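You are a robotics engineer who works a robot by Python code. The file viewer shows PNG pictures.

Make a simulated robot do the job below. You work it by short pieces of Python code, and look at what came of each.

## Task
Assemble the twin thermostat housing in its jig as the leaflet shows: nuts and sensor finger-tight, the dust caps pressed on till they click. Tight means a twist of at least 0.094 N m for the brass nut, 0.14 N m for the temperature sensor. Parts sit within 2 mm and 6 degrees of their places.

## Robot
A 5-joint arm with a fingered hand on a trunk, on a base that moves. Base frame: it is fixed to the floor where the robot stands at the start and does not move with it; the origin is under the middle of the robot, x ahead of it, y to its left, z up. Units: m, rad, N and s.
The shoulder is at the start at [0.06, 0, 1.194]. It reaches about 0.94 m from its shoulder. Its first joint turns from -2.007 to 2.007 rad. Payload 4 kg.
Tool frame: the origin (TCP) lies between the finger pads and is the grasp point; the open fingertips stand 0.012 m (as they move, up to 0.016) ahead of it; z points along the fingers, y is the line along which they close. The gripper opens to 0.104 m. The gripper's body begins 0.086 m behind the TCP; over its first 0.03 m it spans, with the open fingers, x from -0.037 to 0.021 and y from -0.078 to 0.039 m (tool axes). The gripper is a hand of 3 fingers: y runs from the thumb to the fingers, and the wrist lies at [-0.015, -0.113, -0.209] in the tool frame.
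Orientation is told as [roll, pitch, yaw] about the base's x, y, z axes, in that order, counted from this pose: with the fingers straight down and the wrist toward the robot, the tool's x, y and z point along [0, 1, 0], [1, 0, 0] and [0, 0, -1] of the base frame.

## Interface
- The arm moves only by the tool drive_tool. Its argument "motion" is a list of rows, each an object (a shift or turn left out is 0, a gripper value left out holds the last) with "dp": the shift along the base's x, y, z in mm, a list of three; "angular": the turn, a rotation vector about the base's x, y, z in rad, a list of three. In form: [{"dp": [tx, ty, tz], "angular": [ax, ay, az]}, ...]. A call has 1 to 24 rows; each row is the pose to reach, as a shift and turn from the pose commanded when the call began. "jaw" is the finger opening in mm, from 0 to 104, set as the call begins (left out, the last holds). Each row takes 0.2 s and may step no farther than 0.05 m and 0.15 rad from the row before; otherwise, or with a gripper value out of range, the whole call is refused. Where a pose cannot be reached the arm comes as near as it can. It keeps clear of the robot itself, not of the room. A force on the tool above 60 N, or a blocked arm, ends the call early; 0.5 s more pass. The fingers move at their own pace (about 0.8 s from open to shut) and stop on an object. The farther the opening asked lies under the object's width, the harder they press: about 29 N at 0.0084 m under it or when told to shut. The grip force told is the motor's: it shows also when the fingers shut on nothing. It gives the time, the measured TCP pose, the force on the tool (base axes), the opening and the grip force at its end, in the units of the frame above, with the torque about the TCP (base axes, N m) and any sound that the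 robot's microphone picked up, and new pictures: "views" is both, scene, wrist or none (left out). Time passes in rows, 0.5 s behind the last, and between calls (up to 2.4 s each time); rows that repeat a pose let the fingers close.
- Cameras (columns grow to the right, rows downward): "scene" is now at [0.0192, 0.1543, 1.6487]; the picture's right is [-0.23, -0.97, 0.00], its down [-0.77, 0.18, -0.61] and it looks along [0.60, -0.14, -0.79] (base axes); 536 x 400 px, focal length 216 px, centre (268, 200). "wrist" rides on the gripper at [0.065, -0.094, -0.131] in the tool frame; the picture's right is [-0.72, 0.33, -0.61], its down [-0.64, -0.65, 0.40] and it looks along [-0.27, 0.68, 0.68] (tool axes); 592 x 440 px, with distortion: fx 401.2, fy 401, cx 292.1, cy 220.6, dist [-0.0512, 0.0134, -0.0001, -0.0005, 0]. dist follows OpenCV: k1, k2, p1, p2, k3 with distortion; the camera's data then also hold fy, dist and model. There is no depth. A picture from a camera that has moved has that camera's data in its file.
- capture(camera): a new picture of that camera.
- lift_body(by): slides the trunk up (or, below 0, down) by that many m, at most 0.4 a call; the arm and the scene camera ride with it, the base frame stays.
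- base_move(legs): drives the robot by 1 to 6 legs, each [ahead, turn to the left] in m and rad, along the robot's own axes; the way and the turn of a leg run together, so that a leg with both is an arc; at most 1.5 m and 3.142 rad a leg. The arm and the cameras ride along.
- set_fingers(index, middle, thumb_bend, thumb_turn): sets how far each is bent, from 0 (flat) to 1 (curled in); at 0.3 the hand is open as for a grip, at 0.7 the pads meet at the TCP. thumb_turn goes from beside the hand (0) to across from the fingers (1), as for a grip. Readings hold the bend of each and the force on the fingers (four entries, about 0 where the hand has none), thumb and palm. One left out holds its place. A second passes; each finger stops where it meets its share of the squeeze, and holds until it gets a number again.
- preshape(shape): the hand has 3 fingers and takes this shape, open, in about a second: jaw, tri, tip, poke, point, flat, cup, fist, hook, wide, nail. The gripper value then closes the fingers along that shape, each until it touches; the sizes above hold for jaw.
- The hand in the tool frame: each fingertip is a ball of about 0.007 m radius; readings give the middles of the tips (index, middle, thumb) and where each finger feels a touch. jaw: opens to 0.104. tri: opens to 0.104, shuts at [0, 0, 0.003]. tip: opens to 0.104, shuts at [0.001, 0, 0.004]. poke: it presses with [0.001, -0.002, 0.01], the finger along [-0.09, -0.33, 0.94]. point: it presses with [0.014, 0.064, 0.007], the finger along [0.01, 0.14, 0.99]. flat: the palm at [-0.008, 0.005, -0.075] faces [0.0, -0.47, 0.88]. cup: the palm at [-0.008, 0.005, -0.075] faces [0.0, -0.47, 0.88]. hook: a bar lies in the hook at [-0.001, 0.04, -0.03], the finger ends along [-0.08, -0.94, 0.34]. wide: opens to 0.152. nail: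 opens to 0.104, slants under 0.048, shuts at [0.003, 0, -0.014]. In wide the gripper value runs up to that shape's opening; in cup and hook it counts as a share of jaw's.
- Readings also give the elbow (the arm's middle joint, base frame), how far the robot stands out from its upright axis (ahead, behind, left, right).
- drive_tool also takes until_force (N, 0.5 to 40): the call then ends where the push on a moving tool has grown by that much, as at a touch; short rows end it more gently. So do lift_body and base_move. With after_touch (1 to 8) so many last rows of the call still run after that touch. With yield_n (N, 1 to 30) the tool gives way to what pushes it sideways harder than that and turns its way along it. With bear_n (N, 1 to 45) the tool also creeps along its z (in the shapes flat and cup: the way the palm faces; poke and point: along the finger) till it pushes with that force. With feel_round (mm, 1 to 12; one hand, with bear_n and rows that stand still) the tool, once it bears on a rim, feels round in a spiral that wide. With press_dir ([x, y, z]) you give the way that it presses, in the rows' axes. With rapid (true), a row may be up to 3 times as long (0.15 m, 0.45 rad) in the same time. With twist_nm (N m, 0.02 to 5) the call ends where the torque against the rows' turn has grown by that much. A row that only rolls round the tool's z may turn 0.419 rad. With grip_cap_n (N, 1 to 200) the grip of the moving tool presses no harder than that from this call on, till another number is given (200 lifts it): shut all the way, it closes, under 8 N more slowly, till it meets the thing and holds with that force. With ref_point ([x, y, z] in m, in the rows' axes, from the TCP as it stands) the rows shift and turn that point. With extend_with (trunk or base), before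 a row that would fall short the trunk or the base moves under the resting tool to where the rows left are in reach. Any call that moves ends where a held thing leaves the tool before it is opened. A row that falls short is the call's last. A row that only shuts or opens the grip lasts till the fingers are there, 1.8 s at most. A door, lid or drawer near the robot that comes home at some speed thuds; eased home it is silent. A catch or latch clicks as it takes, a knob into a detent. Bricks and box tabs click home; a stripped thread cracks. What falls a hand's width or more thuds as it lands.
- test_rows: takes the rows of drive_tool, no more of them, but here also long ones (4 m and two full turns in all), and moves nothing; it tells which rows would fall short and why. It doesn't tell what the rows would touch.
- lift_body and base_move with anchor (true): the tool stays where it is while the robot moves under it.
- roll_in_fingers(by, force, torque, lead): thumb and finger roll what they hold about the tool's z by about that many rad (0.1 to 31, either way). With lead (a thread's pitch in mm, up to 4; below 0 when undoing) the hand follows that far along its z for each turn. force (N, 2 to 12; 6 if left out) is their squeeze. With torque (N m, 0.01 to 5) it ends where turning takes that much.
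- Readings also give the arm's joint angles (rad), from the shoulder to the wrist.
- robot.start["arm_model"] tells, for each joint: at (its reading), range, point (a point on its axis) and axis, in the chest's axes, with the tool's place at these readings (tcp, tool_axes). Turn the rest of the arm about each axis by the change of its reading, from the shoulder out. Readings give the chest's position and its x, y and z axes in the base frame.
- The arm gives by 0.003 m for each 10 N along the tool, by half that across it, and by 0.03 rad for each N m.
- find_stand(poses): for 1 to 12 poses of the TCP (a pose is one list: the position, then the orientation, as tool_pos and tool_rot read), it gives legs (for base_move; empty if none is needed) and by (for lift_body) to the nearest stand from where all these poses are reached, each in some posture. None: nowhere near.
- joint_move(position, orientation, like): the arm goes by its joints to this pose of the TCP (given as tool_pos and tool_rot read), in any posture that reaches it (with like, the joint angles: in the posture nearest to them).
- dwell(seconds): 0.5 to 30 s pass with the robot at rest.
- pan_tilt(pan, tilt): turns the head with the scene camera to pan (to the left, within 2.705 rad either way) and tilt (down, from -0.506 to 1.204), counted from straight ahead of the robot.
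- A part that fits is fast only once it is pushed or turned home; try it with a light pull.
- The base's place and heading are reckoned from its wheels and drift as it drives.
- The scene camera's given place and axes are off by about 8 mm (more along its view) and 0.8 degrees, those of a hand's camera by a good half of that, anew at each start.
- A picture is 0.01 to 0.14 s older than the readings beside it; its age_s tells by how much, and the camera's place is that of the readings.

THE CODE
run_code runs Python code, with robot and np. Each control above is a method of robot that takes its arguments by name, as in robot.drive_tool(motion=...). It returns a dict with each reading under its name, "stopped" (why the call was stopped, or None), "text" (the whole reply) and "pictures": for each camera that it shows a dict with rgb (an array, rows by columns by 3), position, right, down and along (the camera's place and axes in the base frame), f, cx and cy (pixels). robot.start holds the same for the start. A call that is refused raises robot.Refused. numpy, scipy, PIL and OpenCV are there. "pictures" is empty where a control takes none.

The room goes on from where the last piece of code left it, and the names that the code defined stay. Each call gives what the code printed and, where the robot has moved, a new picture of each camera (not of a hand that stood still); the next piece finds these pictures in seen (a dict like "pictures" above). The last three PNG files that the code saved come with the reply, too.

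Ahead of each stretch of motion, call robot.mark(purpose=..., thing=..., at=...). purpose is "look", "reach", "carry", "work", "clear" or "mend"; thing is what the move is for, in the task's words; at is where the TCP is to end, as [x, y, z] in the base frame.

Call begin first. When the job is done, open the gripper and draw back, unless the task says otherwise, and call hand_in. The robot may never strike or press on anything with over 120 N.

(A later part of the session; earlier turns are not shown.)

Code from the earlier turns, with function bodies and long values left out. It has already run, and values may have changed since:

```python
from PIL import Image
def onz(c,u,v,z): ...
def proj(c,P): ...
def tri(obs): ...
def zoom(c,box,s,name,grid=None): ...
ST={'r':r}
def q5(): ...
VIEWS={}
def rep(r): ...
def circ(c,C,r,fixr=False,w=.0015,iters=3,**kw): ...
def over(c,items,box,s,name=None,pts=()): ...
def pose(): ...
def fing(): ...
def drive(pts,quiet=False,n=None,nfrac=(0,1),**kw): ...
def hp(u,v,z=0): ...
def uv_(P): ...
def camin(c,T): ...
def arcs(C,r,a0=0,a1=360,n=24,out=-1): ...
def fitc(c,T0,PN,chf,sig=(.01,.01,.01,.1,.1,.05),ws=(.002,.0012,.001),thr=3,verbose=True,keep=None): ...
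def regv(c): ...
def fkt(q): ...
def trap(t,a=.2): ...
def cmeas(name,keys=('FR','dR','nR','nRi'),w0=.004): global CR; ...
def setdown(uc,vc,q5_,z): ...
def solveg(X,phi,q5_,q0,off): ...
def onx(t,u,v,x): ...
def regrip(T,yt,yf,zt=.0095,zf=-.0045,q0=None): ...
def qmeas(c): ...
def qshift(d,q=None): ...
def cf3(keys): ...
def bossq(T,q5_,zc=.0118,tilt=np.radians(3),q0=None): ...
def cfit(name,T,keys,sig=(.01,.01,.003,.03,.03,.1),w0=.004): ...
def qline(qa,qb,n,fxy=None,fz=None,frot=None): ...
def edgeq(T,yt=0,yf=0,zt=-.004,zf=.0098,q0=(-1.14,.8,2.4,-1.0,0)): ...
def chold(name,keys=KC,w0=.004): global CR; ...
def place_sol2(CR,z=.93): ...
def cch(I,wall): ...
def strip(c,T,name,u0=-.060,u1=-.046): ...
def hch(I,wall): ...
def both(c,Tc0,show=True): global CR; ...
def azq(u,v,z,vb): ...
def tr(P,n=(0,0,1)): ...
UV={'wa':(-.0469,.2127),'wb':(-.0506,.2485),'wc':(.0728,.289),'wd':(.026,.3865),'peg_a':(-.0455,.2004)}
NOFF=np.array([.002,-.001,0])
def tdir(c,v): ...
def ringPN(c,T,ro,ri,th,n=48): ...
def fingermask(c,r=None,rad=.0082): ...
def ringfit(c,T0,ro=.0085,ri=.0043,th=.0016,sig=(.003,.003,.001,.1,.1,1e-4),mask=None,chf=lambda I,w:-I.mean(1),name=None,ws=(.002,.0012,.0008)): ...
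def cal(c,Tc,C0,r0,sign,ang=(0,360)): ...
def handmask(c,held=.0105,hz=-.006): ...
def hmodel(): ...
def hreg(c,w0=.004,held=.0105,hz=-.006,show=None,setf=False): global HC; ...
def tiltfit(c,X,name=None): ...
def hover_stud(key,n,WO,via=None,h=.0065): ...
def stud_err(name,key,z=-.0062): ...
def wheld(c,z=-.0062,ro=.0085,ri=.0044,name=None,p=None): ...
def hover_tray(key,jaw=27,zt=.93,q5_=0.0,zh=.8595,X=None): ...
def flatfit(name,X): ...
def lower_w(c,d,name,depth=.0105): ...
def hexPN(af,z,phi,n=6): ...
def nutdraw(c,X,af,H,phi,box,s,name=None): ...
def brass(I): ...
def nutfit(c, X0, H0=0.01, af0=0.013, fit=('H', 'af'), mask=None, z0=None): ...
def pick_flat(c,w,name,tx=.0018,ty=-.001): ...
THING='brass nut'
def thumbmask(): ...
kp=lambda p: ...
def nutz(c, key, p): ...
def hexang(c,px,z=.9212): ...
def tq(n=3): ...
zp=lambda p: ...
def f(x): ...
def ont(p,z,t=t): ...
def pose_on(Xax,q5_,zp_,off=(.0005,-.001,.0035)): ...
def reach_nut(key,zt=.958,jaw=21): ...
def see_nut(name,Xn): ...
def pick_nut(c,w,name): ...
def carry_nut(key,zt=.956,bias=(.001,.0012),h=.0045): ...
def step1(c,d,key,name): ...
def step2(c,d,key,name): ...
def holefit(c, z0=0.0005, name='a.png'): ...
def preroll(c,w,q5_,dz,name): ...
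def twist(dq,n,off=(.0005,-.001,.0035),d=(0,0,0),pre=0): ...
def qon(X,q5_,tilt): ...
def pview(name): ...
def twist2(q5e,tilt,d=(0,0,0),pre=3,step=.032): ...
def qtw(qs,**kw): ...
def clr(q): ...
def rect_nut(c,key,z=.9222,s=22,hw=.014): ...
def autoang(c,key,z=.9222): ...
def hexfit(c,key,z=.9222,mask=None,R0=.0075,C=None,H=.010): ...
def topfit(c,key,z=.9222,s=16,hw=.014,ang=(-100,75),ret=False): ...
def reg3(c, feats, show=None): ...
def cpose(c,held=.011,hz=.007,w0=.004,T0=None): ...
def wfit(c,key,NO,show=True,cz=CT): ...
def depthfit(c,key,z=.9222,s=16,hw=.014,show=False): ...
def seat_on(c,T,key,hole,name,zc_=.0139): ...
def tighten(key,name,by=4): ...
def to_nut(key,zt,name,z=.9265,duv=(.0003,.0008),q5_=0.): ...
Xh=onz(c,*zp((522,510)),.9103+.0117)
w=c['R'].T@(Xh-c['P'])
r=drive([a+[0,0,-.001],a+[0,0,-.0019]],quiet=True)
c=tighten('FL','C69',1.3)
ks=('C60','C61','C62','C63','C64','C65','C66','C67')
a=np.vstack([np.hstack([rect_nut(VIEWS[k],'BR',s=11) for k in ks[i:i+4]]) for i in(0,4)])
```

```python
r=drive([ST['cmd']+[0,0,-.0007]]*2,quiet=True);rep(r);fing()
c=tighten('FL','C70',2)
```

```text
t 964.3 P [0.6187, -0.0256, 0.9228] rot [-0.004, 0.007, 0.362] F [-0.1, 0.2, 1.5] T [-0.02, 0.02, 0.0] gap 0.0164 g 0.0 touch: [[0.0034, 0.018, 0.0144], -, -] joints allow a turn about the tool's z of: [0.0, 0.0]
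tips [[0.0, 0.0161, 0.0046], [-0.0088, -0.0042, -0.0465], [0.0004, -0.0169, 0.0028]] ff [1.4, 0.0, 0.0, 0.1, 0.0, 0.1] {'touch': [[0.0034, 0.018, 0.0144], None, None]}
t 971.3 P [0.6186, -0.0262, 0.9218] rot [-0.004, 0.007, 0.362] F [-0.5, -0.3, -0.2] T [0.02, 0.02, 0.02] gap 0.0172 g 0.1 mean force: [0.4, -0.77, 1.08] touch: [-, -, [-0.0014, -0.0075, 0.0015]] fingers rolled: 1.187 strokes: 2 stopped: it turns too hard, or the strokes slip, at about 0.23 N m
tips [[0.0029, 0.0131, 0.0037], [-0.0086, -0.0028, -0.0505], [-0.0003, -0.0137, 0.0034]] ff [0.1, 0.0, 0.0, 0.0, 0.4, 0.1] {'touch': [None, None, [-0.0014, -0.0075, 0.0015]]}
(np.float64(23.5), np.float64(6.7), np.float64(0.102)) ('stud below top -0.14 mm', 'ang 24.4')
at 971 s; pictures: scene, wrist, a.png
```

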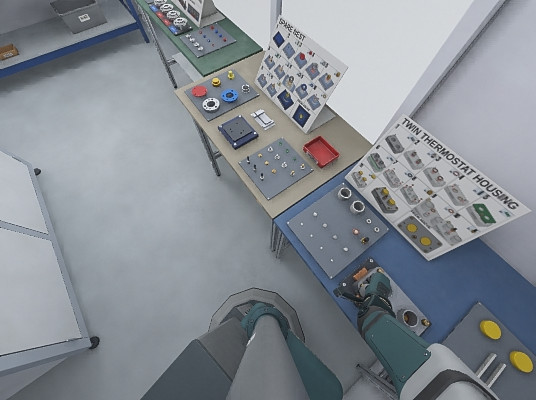

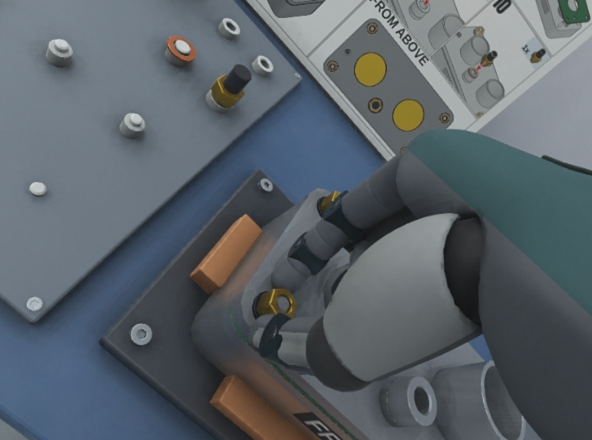

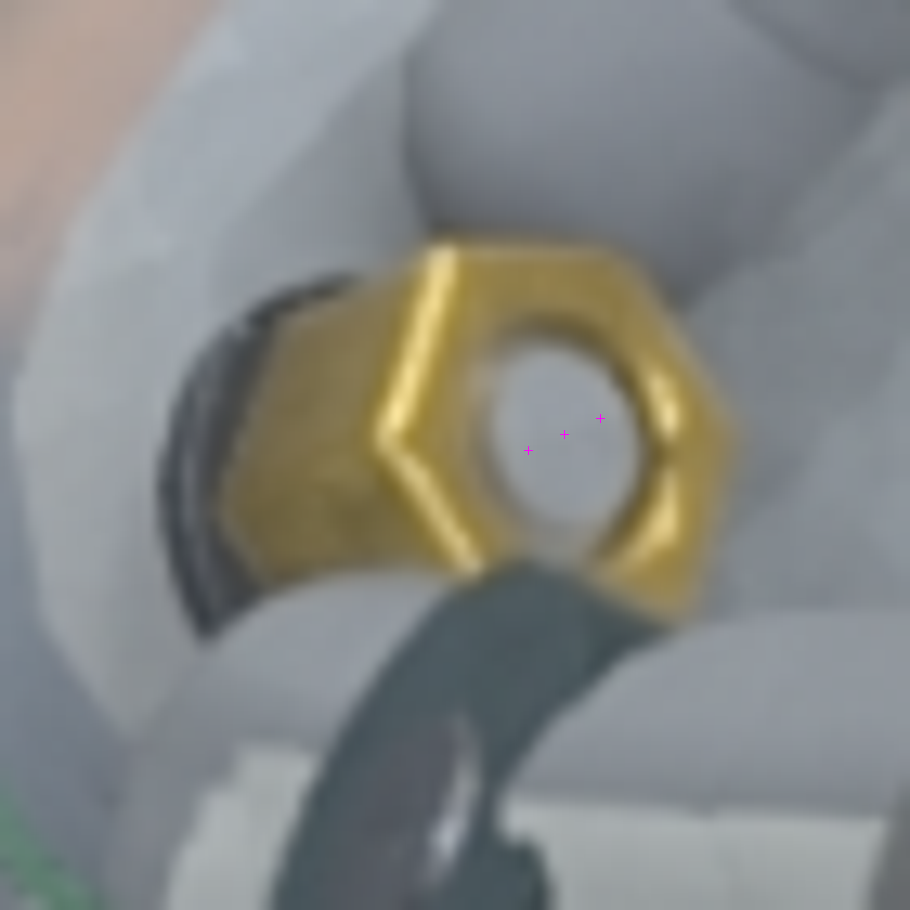

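```python
print(ST['cmd'],pose()[0])
c,T=to_nut('BL',.945,'C71',duv=(.0005,0))
```

```text
[ 0.6185 -0.0284  0.9239] [ 0.6189 -0.0267  0.9227]
t 973.7 P [0.6941, -0.0055, 0.9247] rot [-0.005, 0.007, 0.354] F [-0.1, 0.0, -0.8] T [0.0, -0.02, 0.0] gap 0.0228 g 0.0 joints allow a turn about the tool's z of: [0.0, 0.0]
   fused [ 0.6948 -0.0051  0.9255] err [-0.   1.8 -1. ]
tips [[0.0002, 0.0183, 0.003], [-0.0087, -0.0042, -0.0477], [0.0001, -0.0193, 0.003]] ff [0.1, 0.0, 0.0, 0.1, 0.1, 0.0] {}
fitc [0.8  0.36 2.41] [-2.02 -1.64  0.  ] 20 med px 0.075
{'BL': array([0.04  , 0.0881, 0.9091]), 'FL': array([-0.0382,  0.088 ,  0.9076]), 'FR': array([-0.0383, -0.0878,  0.915 ]), 'BR': array([ 0.0399, -0.0878,  0.9164])}
(np.float64(23.7), np.float64(6.38), np.float64(0.085)) 20.28270594763114
at 974 s; pictures: scene, wrist, a.png
```

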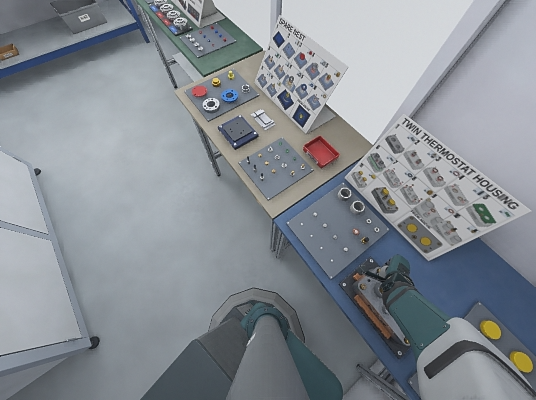

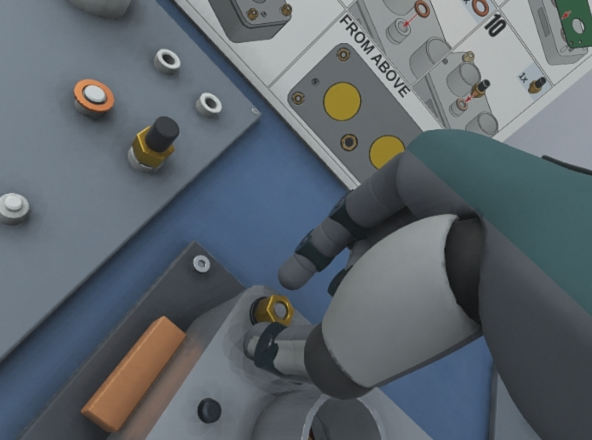

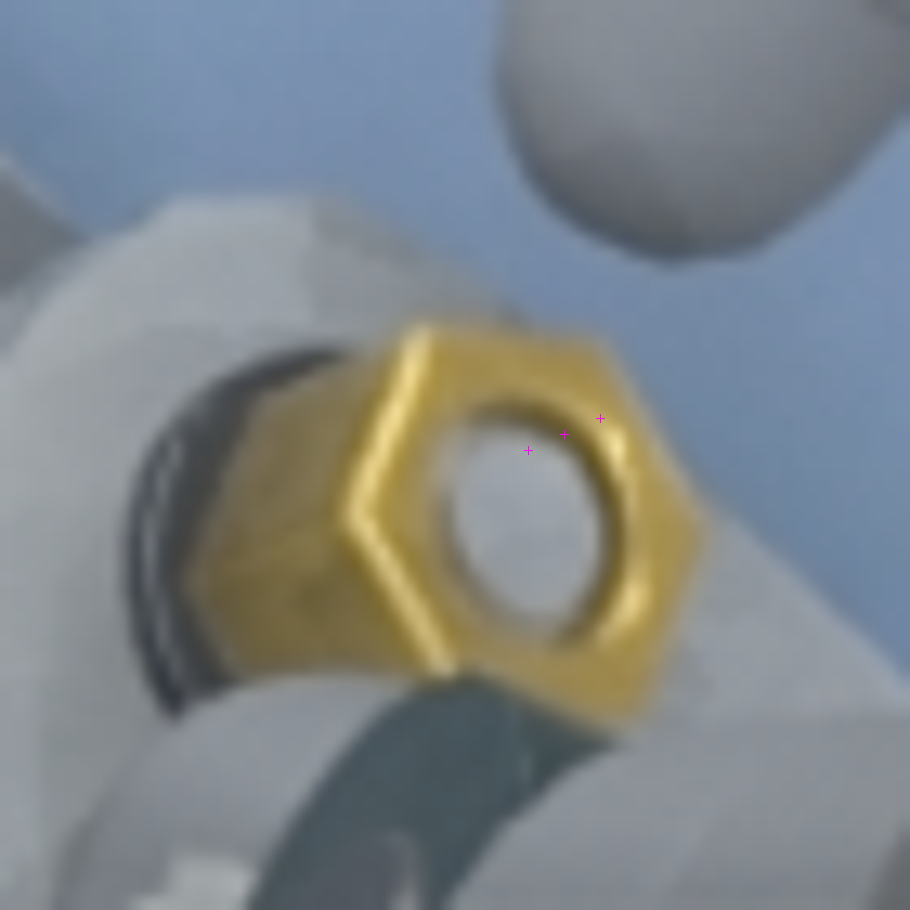

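```python
Xh=onz(c,*zp((525,523)),.9103+.0117);w=c['R'].T@(Xh-c['P']);print(w.round(4))
a=ST['cmd']+tdir(c,[w[0]-.0002,w[1]+.001,0])
robot.mark(purpose='work',thing='brass nut',at=(a+[0,0,-.0025]).tolist())
r=drive([a+[0,0,-.0012],a+[0,0,-.0026]],quiet=True);rep(r);fing()
c=tighten('BL','C72',3)
```

```text
[-0.0013 -0.0021  0.0038]
t 974.6 P [0.6949, -0.0075, 0.9217] rot [-0.003, 0.008, 0.345] F [-0.9, -0.8, 0.1] T [0.02, 0.02, -0.01] gap 0.0228 g 0.1 joints allow a turn about the tool's z of: [0.0, 0.0]
tips [[0.0002, 0.0183, 0.003], [-0.0087, -0.0042, -0.0477], [0.0001, -0.0193, 0.003]] ff [0.1, 0.0, 0.0, 0.0, 0.0, 0.0] {}
t 983.8 P [0.6931, -0.0066, 0.9224] rot [-0.004, 0.004, 0.346] F [-0.1, 0.0, 0.2] T [-0.02, 0.03, 0.02] gap 0.0203 g 0.2 mean force: [0.8, -0.42, 0.06] fingers rolled: 2.426 strokes: 3 stopped: it turns too hard, or the strokes slip, at about 0.18 N m
tips [[0.0004, 0.0138, 0.003], [-0.009, -0.0025, -0.0511], [-0.0003, -0.0148, 0.0024]] ff [0.0, 0.1, 0.1, 0.0, 0.2, 0.0] {}
(np.float64(14.8), np.float64(6.86), np.float64(0.084)) ('stud below top -0.03 mm', 'ang 13.4')
at 984 s; pictures: scene, wrist, a.png
```

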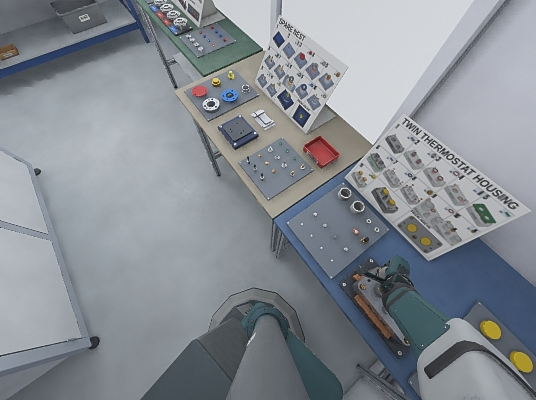

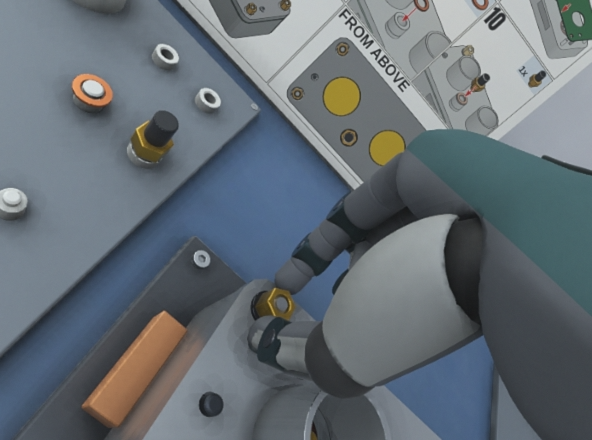

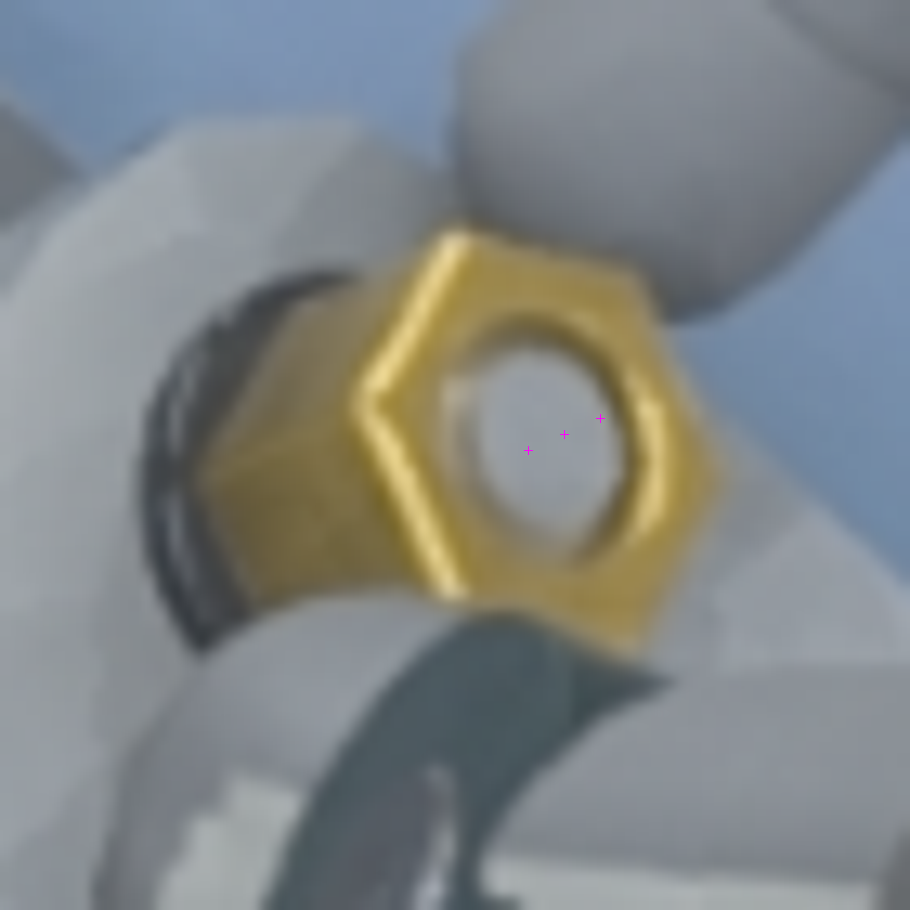

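```python
ims=[]
for k in('C1b','C50','C72','C34'):
    v=VIEWS[k];p=proj(v,hp(.0938,.2255,-.029))[0];print(k,p)
    if 20<p[0]<570 and 15<p[1]<420:
        g=dict(v);g['rgb']=255*np.clip(v['rgb']/200,0,1)**.8;x0,y0=int(p[0]-30),max(0,int(p[1]-30));ims.append(over(g,[],(x0,y0,x0+60,y0+60),6))
Image.fromarray(np.hstack(ims)).save('a.png')
ims=[]
for k in('C1b','C72','C18','C31'):
    v=VIEWS[k];p=proj(v,hp(.096,.183,-.022))[0];print(k,p)
    g=dict(v);g['rgb']=255*np.clip(v['rgb']/200,0,1)**.8;x0,y0=max(0,int(p[0]-42)),max(0,int(p[1]-42));ims.append(over(g,[],(x0,y0,x0+84,y0+84),6));print(x0,y0)
Image.fromarray(np.vstack([np.hstack(ims[:2]),np.hstack(ims[2:])])).save('b.png')
```

```text
C1b [212.2138 297.5204]
C50 [259.9101 303.9733]
C72 [91.686  87.6361]
C34 [246.5543  14.0366]
C1b [272.5723 330.5408]
230 288
C72 [157.0156 135.4303]
115 93
C18 [178.0989  97.4738]
136 55
C31 [ 31.5241 160.8306]
0 118
at 984 s; pictures: a.png, b.png
```

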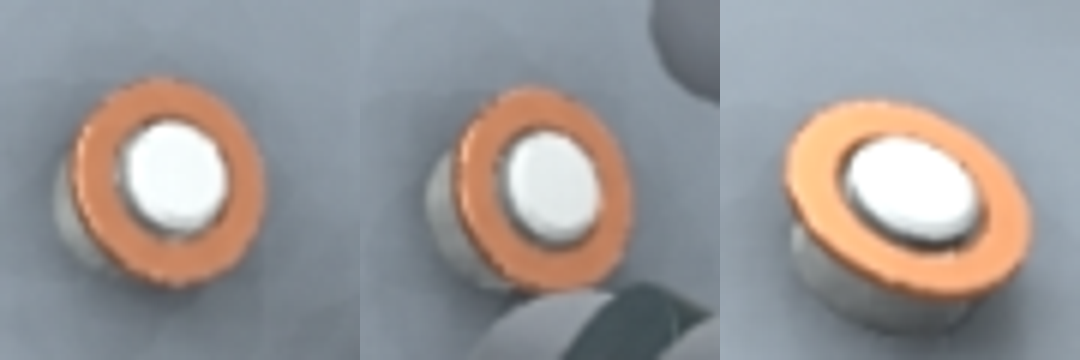

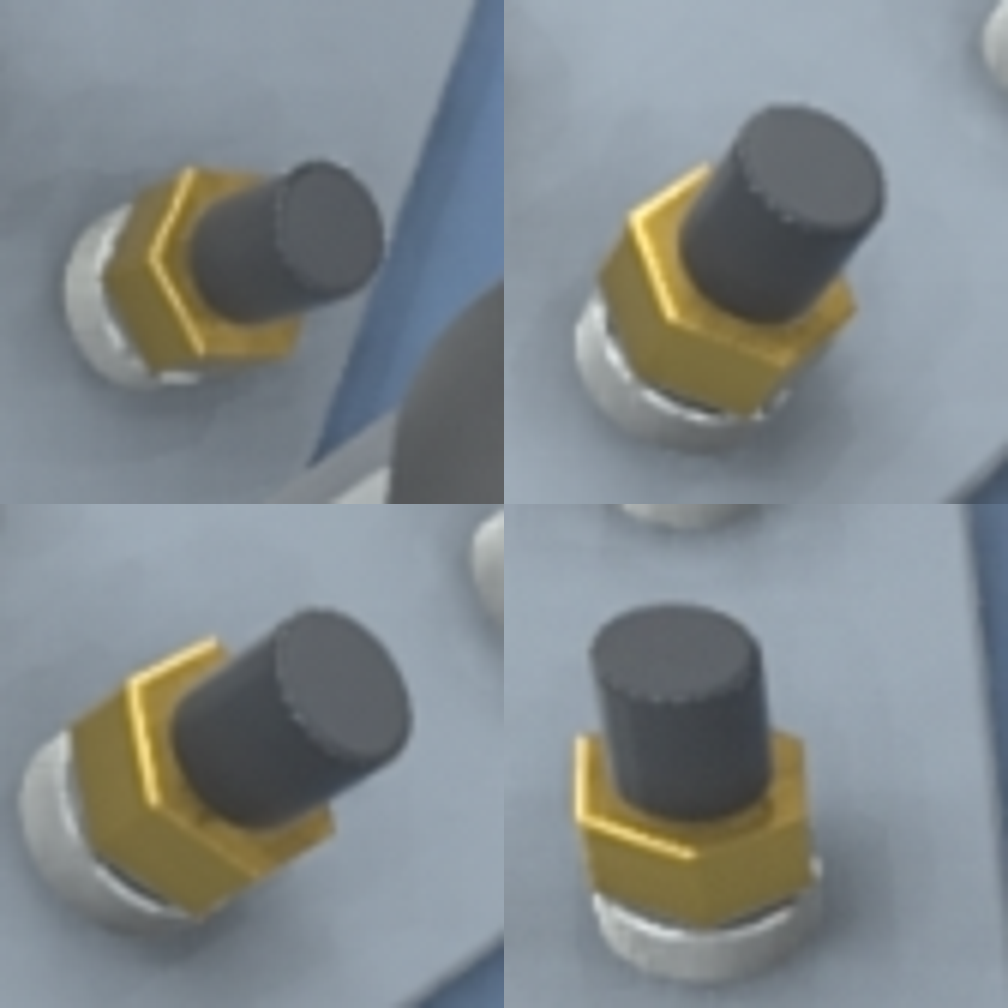

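```python
print(NOFF,THING,UV)
ims=[]
for nm in ['C1b','C50','C72','C18','C31','C60']:
    c=VIEWS[nm];X=hp(0.0938,0.2055,-.029);u,v=proj(c,X)[0];print(nm,c['position'].round(3) if hasattr(c['position'],'round') else c['position'],u,v)
```

```text
[ 0.002 -0.001  0.   ] brass nut {'wa': (-0.0469, 0.2127), 'wb': (-0.0506, 0.2485), 'wc': (0.0728, 0.289), 'wd': (0.0267, 0.387), 'peg_a': (-0.0455, 0.2004), 'nA': (-0.0135, 0.3824), 'nB': (-0.0445, 0.365), 'nC': (0.057, 0.2336), 'nD': (0.1094, 0.2756)}
C1b [0.58  0.169 1.082] 237.66770520761455 316.08776976227807
C50 [0.56  0.139 1.068] 278.87508724483877 330.7232265733136
C72 [0.584 0.023 1.057] 119.4839678679389 114.5453965254289
C18 [0.574 0.051 1.039] 142.3246121363165 64.6485907106049
C31 [0.533 0.032 1.063] -13.425034276761949 172.87069910519116
C60 [ 0.574 -0.127  1.062] -388.29041322219086 -243.2759204447634
at 984 s; pictures: none, as the robot has not moved
```

```python
ims=[]
for nm in ['C1b','C50','C72','C18']:
    c=VIEWS[nm];X=hp(0.0938,0.2055,-.029);u,v=proj(c,X)[0];x0=int(max(0,u-70));y0=int(max(0,v-60))
    a=over(c,[(hp(0.0938,0.2255,-.029),.010)],(x0,y0,x0+140,y0+120),5);ims.append(a);print(nm,x0,y0)
Image.fromarray(np.vstack([np.hstack(ims[:2]),np.hstack(ims[2:])])).save('a.png')
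Image.fromarray(VIEWS['C50']['rgb'].astype(np.uint8)).save('b.png')
for nm,c in VIEWS.items():
    X=hp(0.0938,0.2255,-.029);p=proj(c,X)[0];d=X-np.array(c['position'])
    if 20<p[0]<572 and 20<p[1]<420 and d@np.array(c['along'])>0 and c['rgb'].shape[1]==592: print(nm,p.round(),round(np.linalg.norm(d),3),(d/np.linalg.norm(d)).round(2))
```

```text
C1b 167 256
C50 208 270
C72 49 54
C18 72 4
B [ 88. 107.] 0.373 [ 0.62  0.22 -0.75]
C [278. 222.] 0.404 [ 0.71 -0.08 -0.7 ]
S1 [426. 251.] 0.308 [ 0.84 -0.27 -0.48]
S2 [424. 251.] 0.309 [ 0.84 -0.27 -0.48]
U7 [47. 72.] 0.255 [ 0.6   0.32 -0.74]
U8 [50. 68.] 0.251 [ 0.6   0.32 -0.73]
U9 [49. 55.] 0.245 [ 0.62  0.33 -0.71]
A1 [246. 160.] 0.346 [ 0.72  0.29 -0.63]
A2 [346. 268.] 0.368 [ 0.8   0.12 -0.59]
A3 [402. 166.] 0.278 [ 0.88  0.18 -0.44]
A4 [411. 162.] 0.274 [ 0.89  0.18 -0.42]
A5 [394. 174.] 0.28 [ 0.87  0.18 -0.46]
A9 [216. 153.] 0.314 [ 0.7   0.09 -0.71]
B1 [374. 130.] 0.278 [ 0.88 -0.07 -0.46]
B2 [372. 135.] 0.28 [ 0.91 -0.06 -0.4 ]
B3 [356. 150.] 0.286 [ 0.89 -0.06 -0.45]
B7 [80. 23.] 0.289 [ 0.74  0.36 -0.57]
B8 [406. 350.] 0.207 [ 0.71 -0.4  -0.58]
B9 [394. 350.] 0.213 [ 0.7  -0.39 -0.6 ]
C1 [212. 298.] 0.249 [ 0.52 -0.11 -0.85]
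C1b [212. 298.] 0.249 [ 0.52 -0.11 -0.85]
C2 [331. 403.] 0.2 [ 0.55 -0.42 -0.73]
C3 [350. 405.] 0.19 [ 0.56 -0.44 -0.7 ]
C4 [324. 407.] 0.203 [ 0.53 -0.41 -0.74]
C18 [118.  28.] 0.234 [ 0.58  0.38 -0.72]
C20 [486. 339.] 0.337 [ 0.84 -0.32 -0.44]
C21a [502. 334.] 0.331 [ 0.86 -0.32 -0.4 ]
C21b [480. 338.] 0.338 [ 0.84 -0.31 -0.45]
C22 [59. 46.] 0.288 [ 0.64  0.34 -0.69]
C23 [58. 38.] 0.288 [ 0.64  0.35 -0.68]
C24 [60. 33.] 0.284 [ 0.65  0.35 -0.67]
C25 [62. 30.] 0.283 [ 0.65  0.35 -0.67]
C26 [61. 26.] 0.278 [ 0.66  0.36 -0.66]
C28 [46. 42.] 0.282 [ 0.64  0.35 -0.68]
C30 [28. 50.] 0.278 [ 0.65  0.36 -0.67]
C32 [64. 28.] 0.28 [ 0.66  0.35 -0.67]
C33 [64. 27.] 0.279 [ 0.66  0.35 -0.67]
C35 [91. 26.] 0.278 [ 0.68  0.34 -0.64]
C36 [87. 31.] 0.278 [ 0.68  0.35 -0.65]
C40 [66. 25.] 0.279 [ 0.66  0.36 -0.66]
D0 [66. 25.] 0.279 [ 0.66  0.36 -0.66]
D1 [67. 22.] 0.279 [ 0.66  0.36 -0.66]
D2 [68. 24.] 0.279 [ 0.66  0.36 -0.66]
D3 [68. 25.] 0.28 [ 0.66  0.35 -0.66]
D4 [66. 24.] 0.28 [ 0.66  0.36 -0.66]
D5 [67. 25.] 0.28 [ 0.66  0.36 -0.66]
C41 [491. 397.] 0.325 [ 0.8  -0.4  -0.45]
C42a [514. 396.] 0.322 [ 0.81 -0.41 -0.42]
C42b [490. 398.] 0.33 [ 0.79 -0.4  -0.46]
C50 [260. 304.] 0.247 [ 0.61  0.01 -0.8 ]
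C51 [316. 285.] 0.211 [ 0.71 -0.01 -0.7 ]
C52a [334. 276.] 0.202 [ 0.75 -0.   -0.66]
C52b [312. 286.] 0.213 [ 0.71 -0.   -0.71]
C68 [182.  52.] 0.307 [ 0.65  0.44 -0.61]
C69 [180.  49.] 0.308 [ 0.66  0.45 -0.61]
C70 [182.  48.] 0.306 [ 0.66  0.45 -0.6 ]
C71 [94. 94.] 0.253 [ 0.49  0.45 -0.74]
C72 [92. 88.] 0.253 [ 0.5   0.46 -0.73]
at 984 s; pictures: a.png, b.png
```

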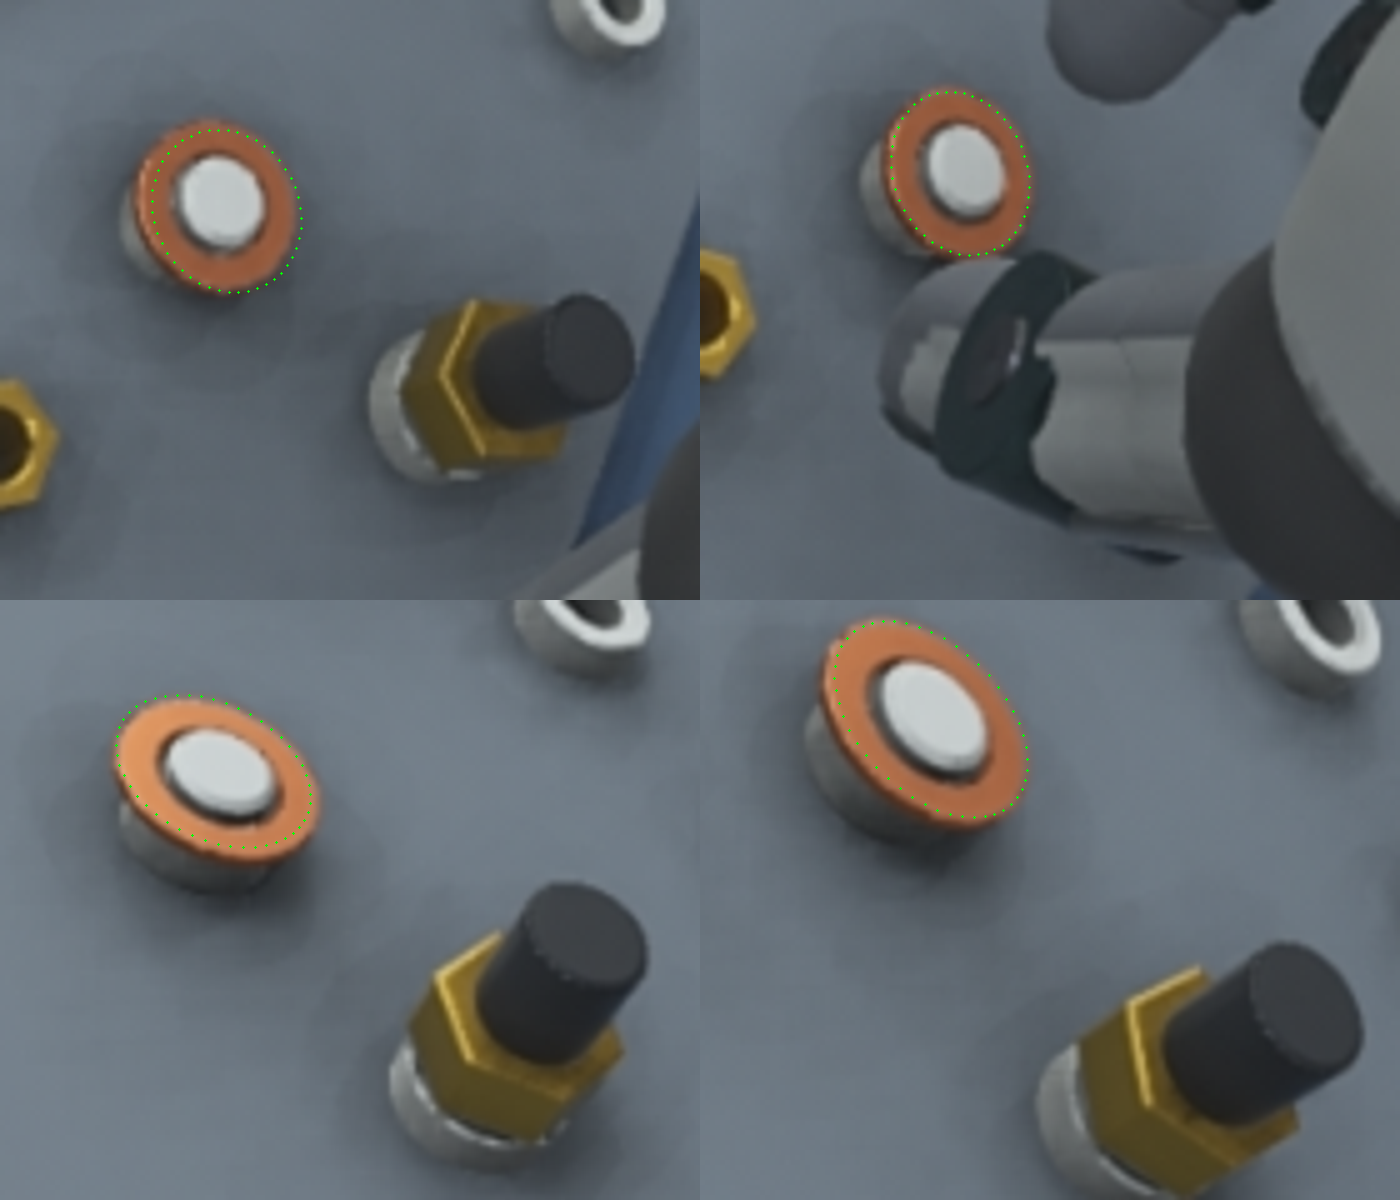

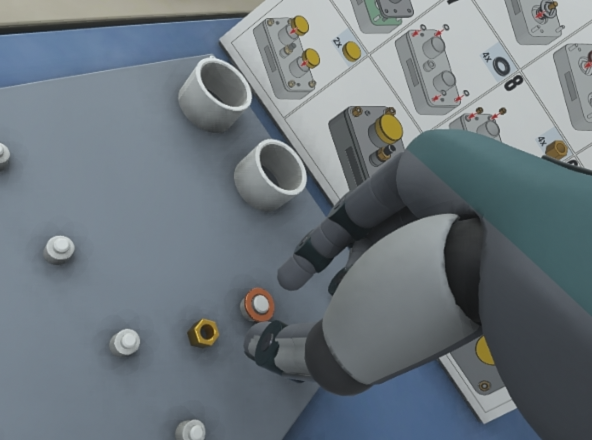

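```python
och=lambda I,w:I[:,0]-I[:,2]
CU0=hp(0.0938,0.2255,-.030)
rays=[];
for nm in ['C1b','C50','C72','C71','C18','C51','C52b','U8','C68','B8','C2']:
    c=VIEWS[nm];best=[]
    for ro in (.0095,.01,.0105,.011):
        T=(CU0,np.eye(3))
        PN=ringPN(c,T,ro,.006,.0015)
        PNo=(PN[0][:48],PN[1][:48])
        T,E=fitc(c,T,PNo,och,sig=(.005,.005,.0001,.001,.001,1e-4),ws=(.003,.002,.0012),verbose=False)
        uv=proj(camin(c,T),arcs([0,0,0],ro,n=48)[0])
        best.append((ro,T,E))
    C,r_,m,E=circ(c,best[1][1][0],.0102,ch=[1,0,-1],sign=-1)
    print(nm,uv_(C),round(r_,5),round(m,3),len(E))
    o=np.array(c['position']);rays.append((nm,o,(C-o)/np.linalg.norm(C-o)))
def tri(rs):
    A=sum(np.eye(3)-np.outer(d,d) for _,o,d in rs);b=sum((np.eye(3)-np.outer(d,d))@o for _,o,d in rs);return np.linalg.solve(A,b)
print(uv_(tri([r for r in rays if r[0] in('C50','C51','C52b','C71','C72','C68')])))
print(uv_(tri([r for r in rays if r[0] in('C1b','C18','C2')])))
```

```text
C1b [0.094  0.2268 0.8701] 0.01051 0.046 72
C50 [0.0942 0.2254 0.8701] 0.01051 0.048 72
C72 [0.094  0.2249 0.8701] 0.01054 0.06 72
C71 [0.094  0.2253 0.8701] 0.01051 0.053 72
C18 [0.0937 0.2257 0.8701] 0.01053 0.087 72
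C51 [0.0946 0.2263 0.87  ] 0.01063 0.071 46
C52b [0.0944 0.2263 0.87  ] 0.01076 0.038 37
Traceback (most recent call last):
  File "code311", line 13, in <module>
    C,r_,m,E=circ(c,best[1][1][0],.0102,ch=[1,0,-1],sign=-1)
             ~~~~^^^^^^^^^^^^^^^^^^^^^^^^^^^^^^^^^^^^^^^^^^^
  File "code16", line 24, in circ
    E=edges(c,C,r,w=w if it==0 else max(w*.6,.0007),**kw);Q=onzs(c,E,C[2])[:,:2]
                                                            ~~~~^^^^^^^^^^
  File "code16", line 20, in onzs
    D=nrmz(uv)@np.array([c['right'],c['down'],c['along']]);return c['position']+D*((z-c['position'][2])/D[:,2:])
      ~~~~^^^^
  File "code15", line 30, in nrmz
    p=cv2.undistortPoints(np.array(uv,float).reshape(-1,1,2),KM,DI).reshape(-1,2);return np.c_[p,np.ones(len(p))]
      ~~~~~~~~~~~~~~~~~~~^^^^^^^^^^^^^^^^^^^^^^^^^^^^^^^^^^^^^^^^^^
cv2.error: OpenCV(4.12.0) /io/opencv/modules/calib3d/src/undistort.dispatch.cpp:347: error: (-215:Assertion failed) CV_IS_MAT(_src) && CV_IS_MAT(_dst) && (_src->rows == 1 || _src->cols == 1) && (_dst->rows == 1 || _dst->cols == 1) && _src->cols + _src->rows - 1 == _dst->rows + _dst->cols - 1 && (CV_MAT_TYPE(_src->type) == CV_32FC2 || CV_MAT_TYPE(_src->type) == CV_64FC2) && (CV_MAT_TYPE(_dst->type) == CV_32FC2 || CV_MAT_TYPE(_dst->type) == CV_64FC2) in function 'cvUndistortPointsInternal'
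at 984 s; pictures: none, as the robot has not moved
```

```python
c=VIEWS['C72'];Image.fromarray(c['rgb'].astype(np.uint8)).resize((1184,880),Image.BICUBIC).save('a.png')
ims=[]
for nm in ['C72','C71','C68','C60']:
    c=VIEWS[nm];X=hp(-.028,0,.0268);u,v=proj(c,X)[0];print(nm,u,v);x0=int(np.clip(u-50,0,492));y0=int(np.clip(v-50,0,340))
    ims.append(over(c,[(X,.0114),(X,.0062)],(x0,y0,x0+100,y0+100),6))
Image.fromarray(np.vstack([np.hstack(ims[:2]),np.hstack(ims[2:])])).save('b.png')
zoom(VIEWS['C50'],(220,0,592,220),3.5,'c.png')
```

```text
C72 381.16031116230874 588.0209965570289
C71 377.5661329895209 595.6638092956789
C68 418.8876812858879 406.4026902671866
C60 87.15449101372835 192.87910134975624
at 984 s; pictures: a.png, b.png, c.png
```

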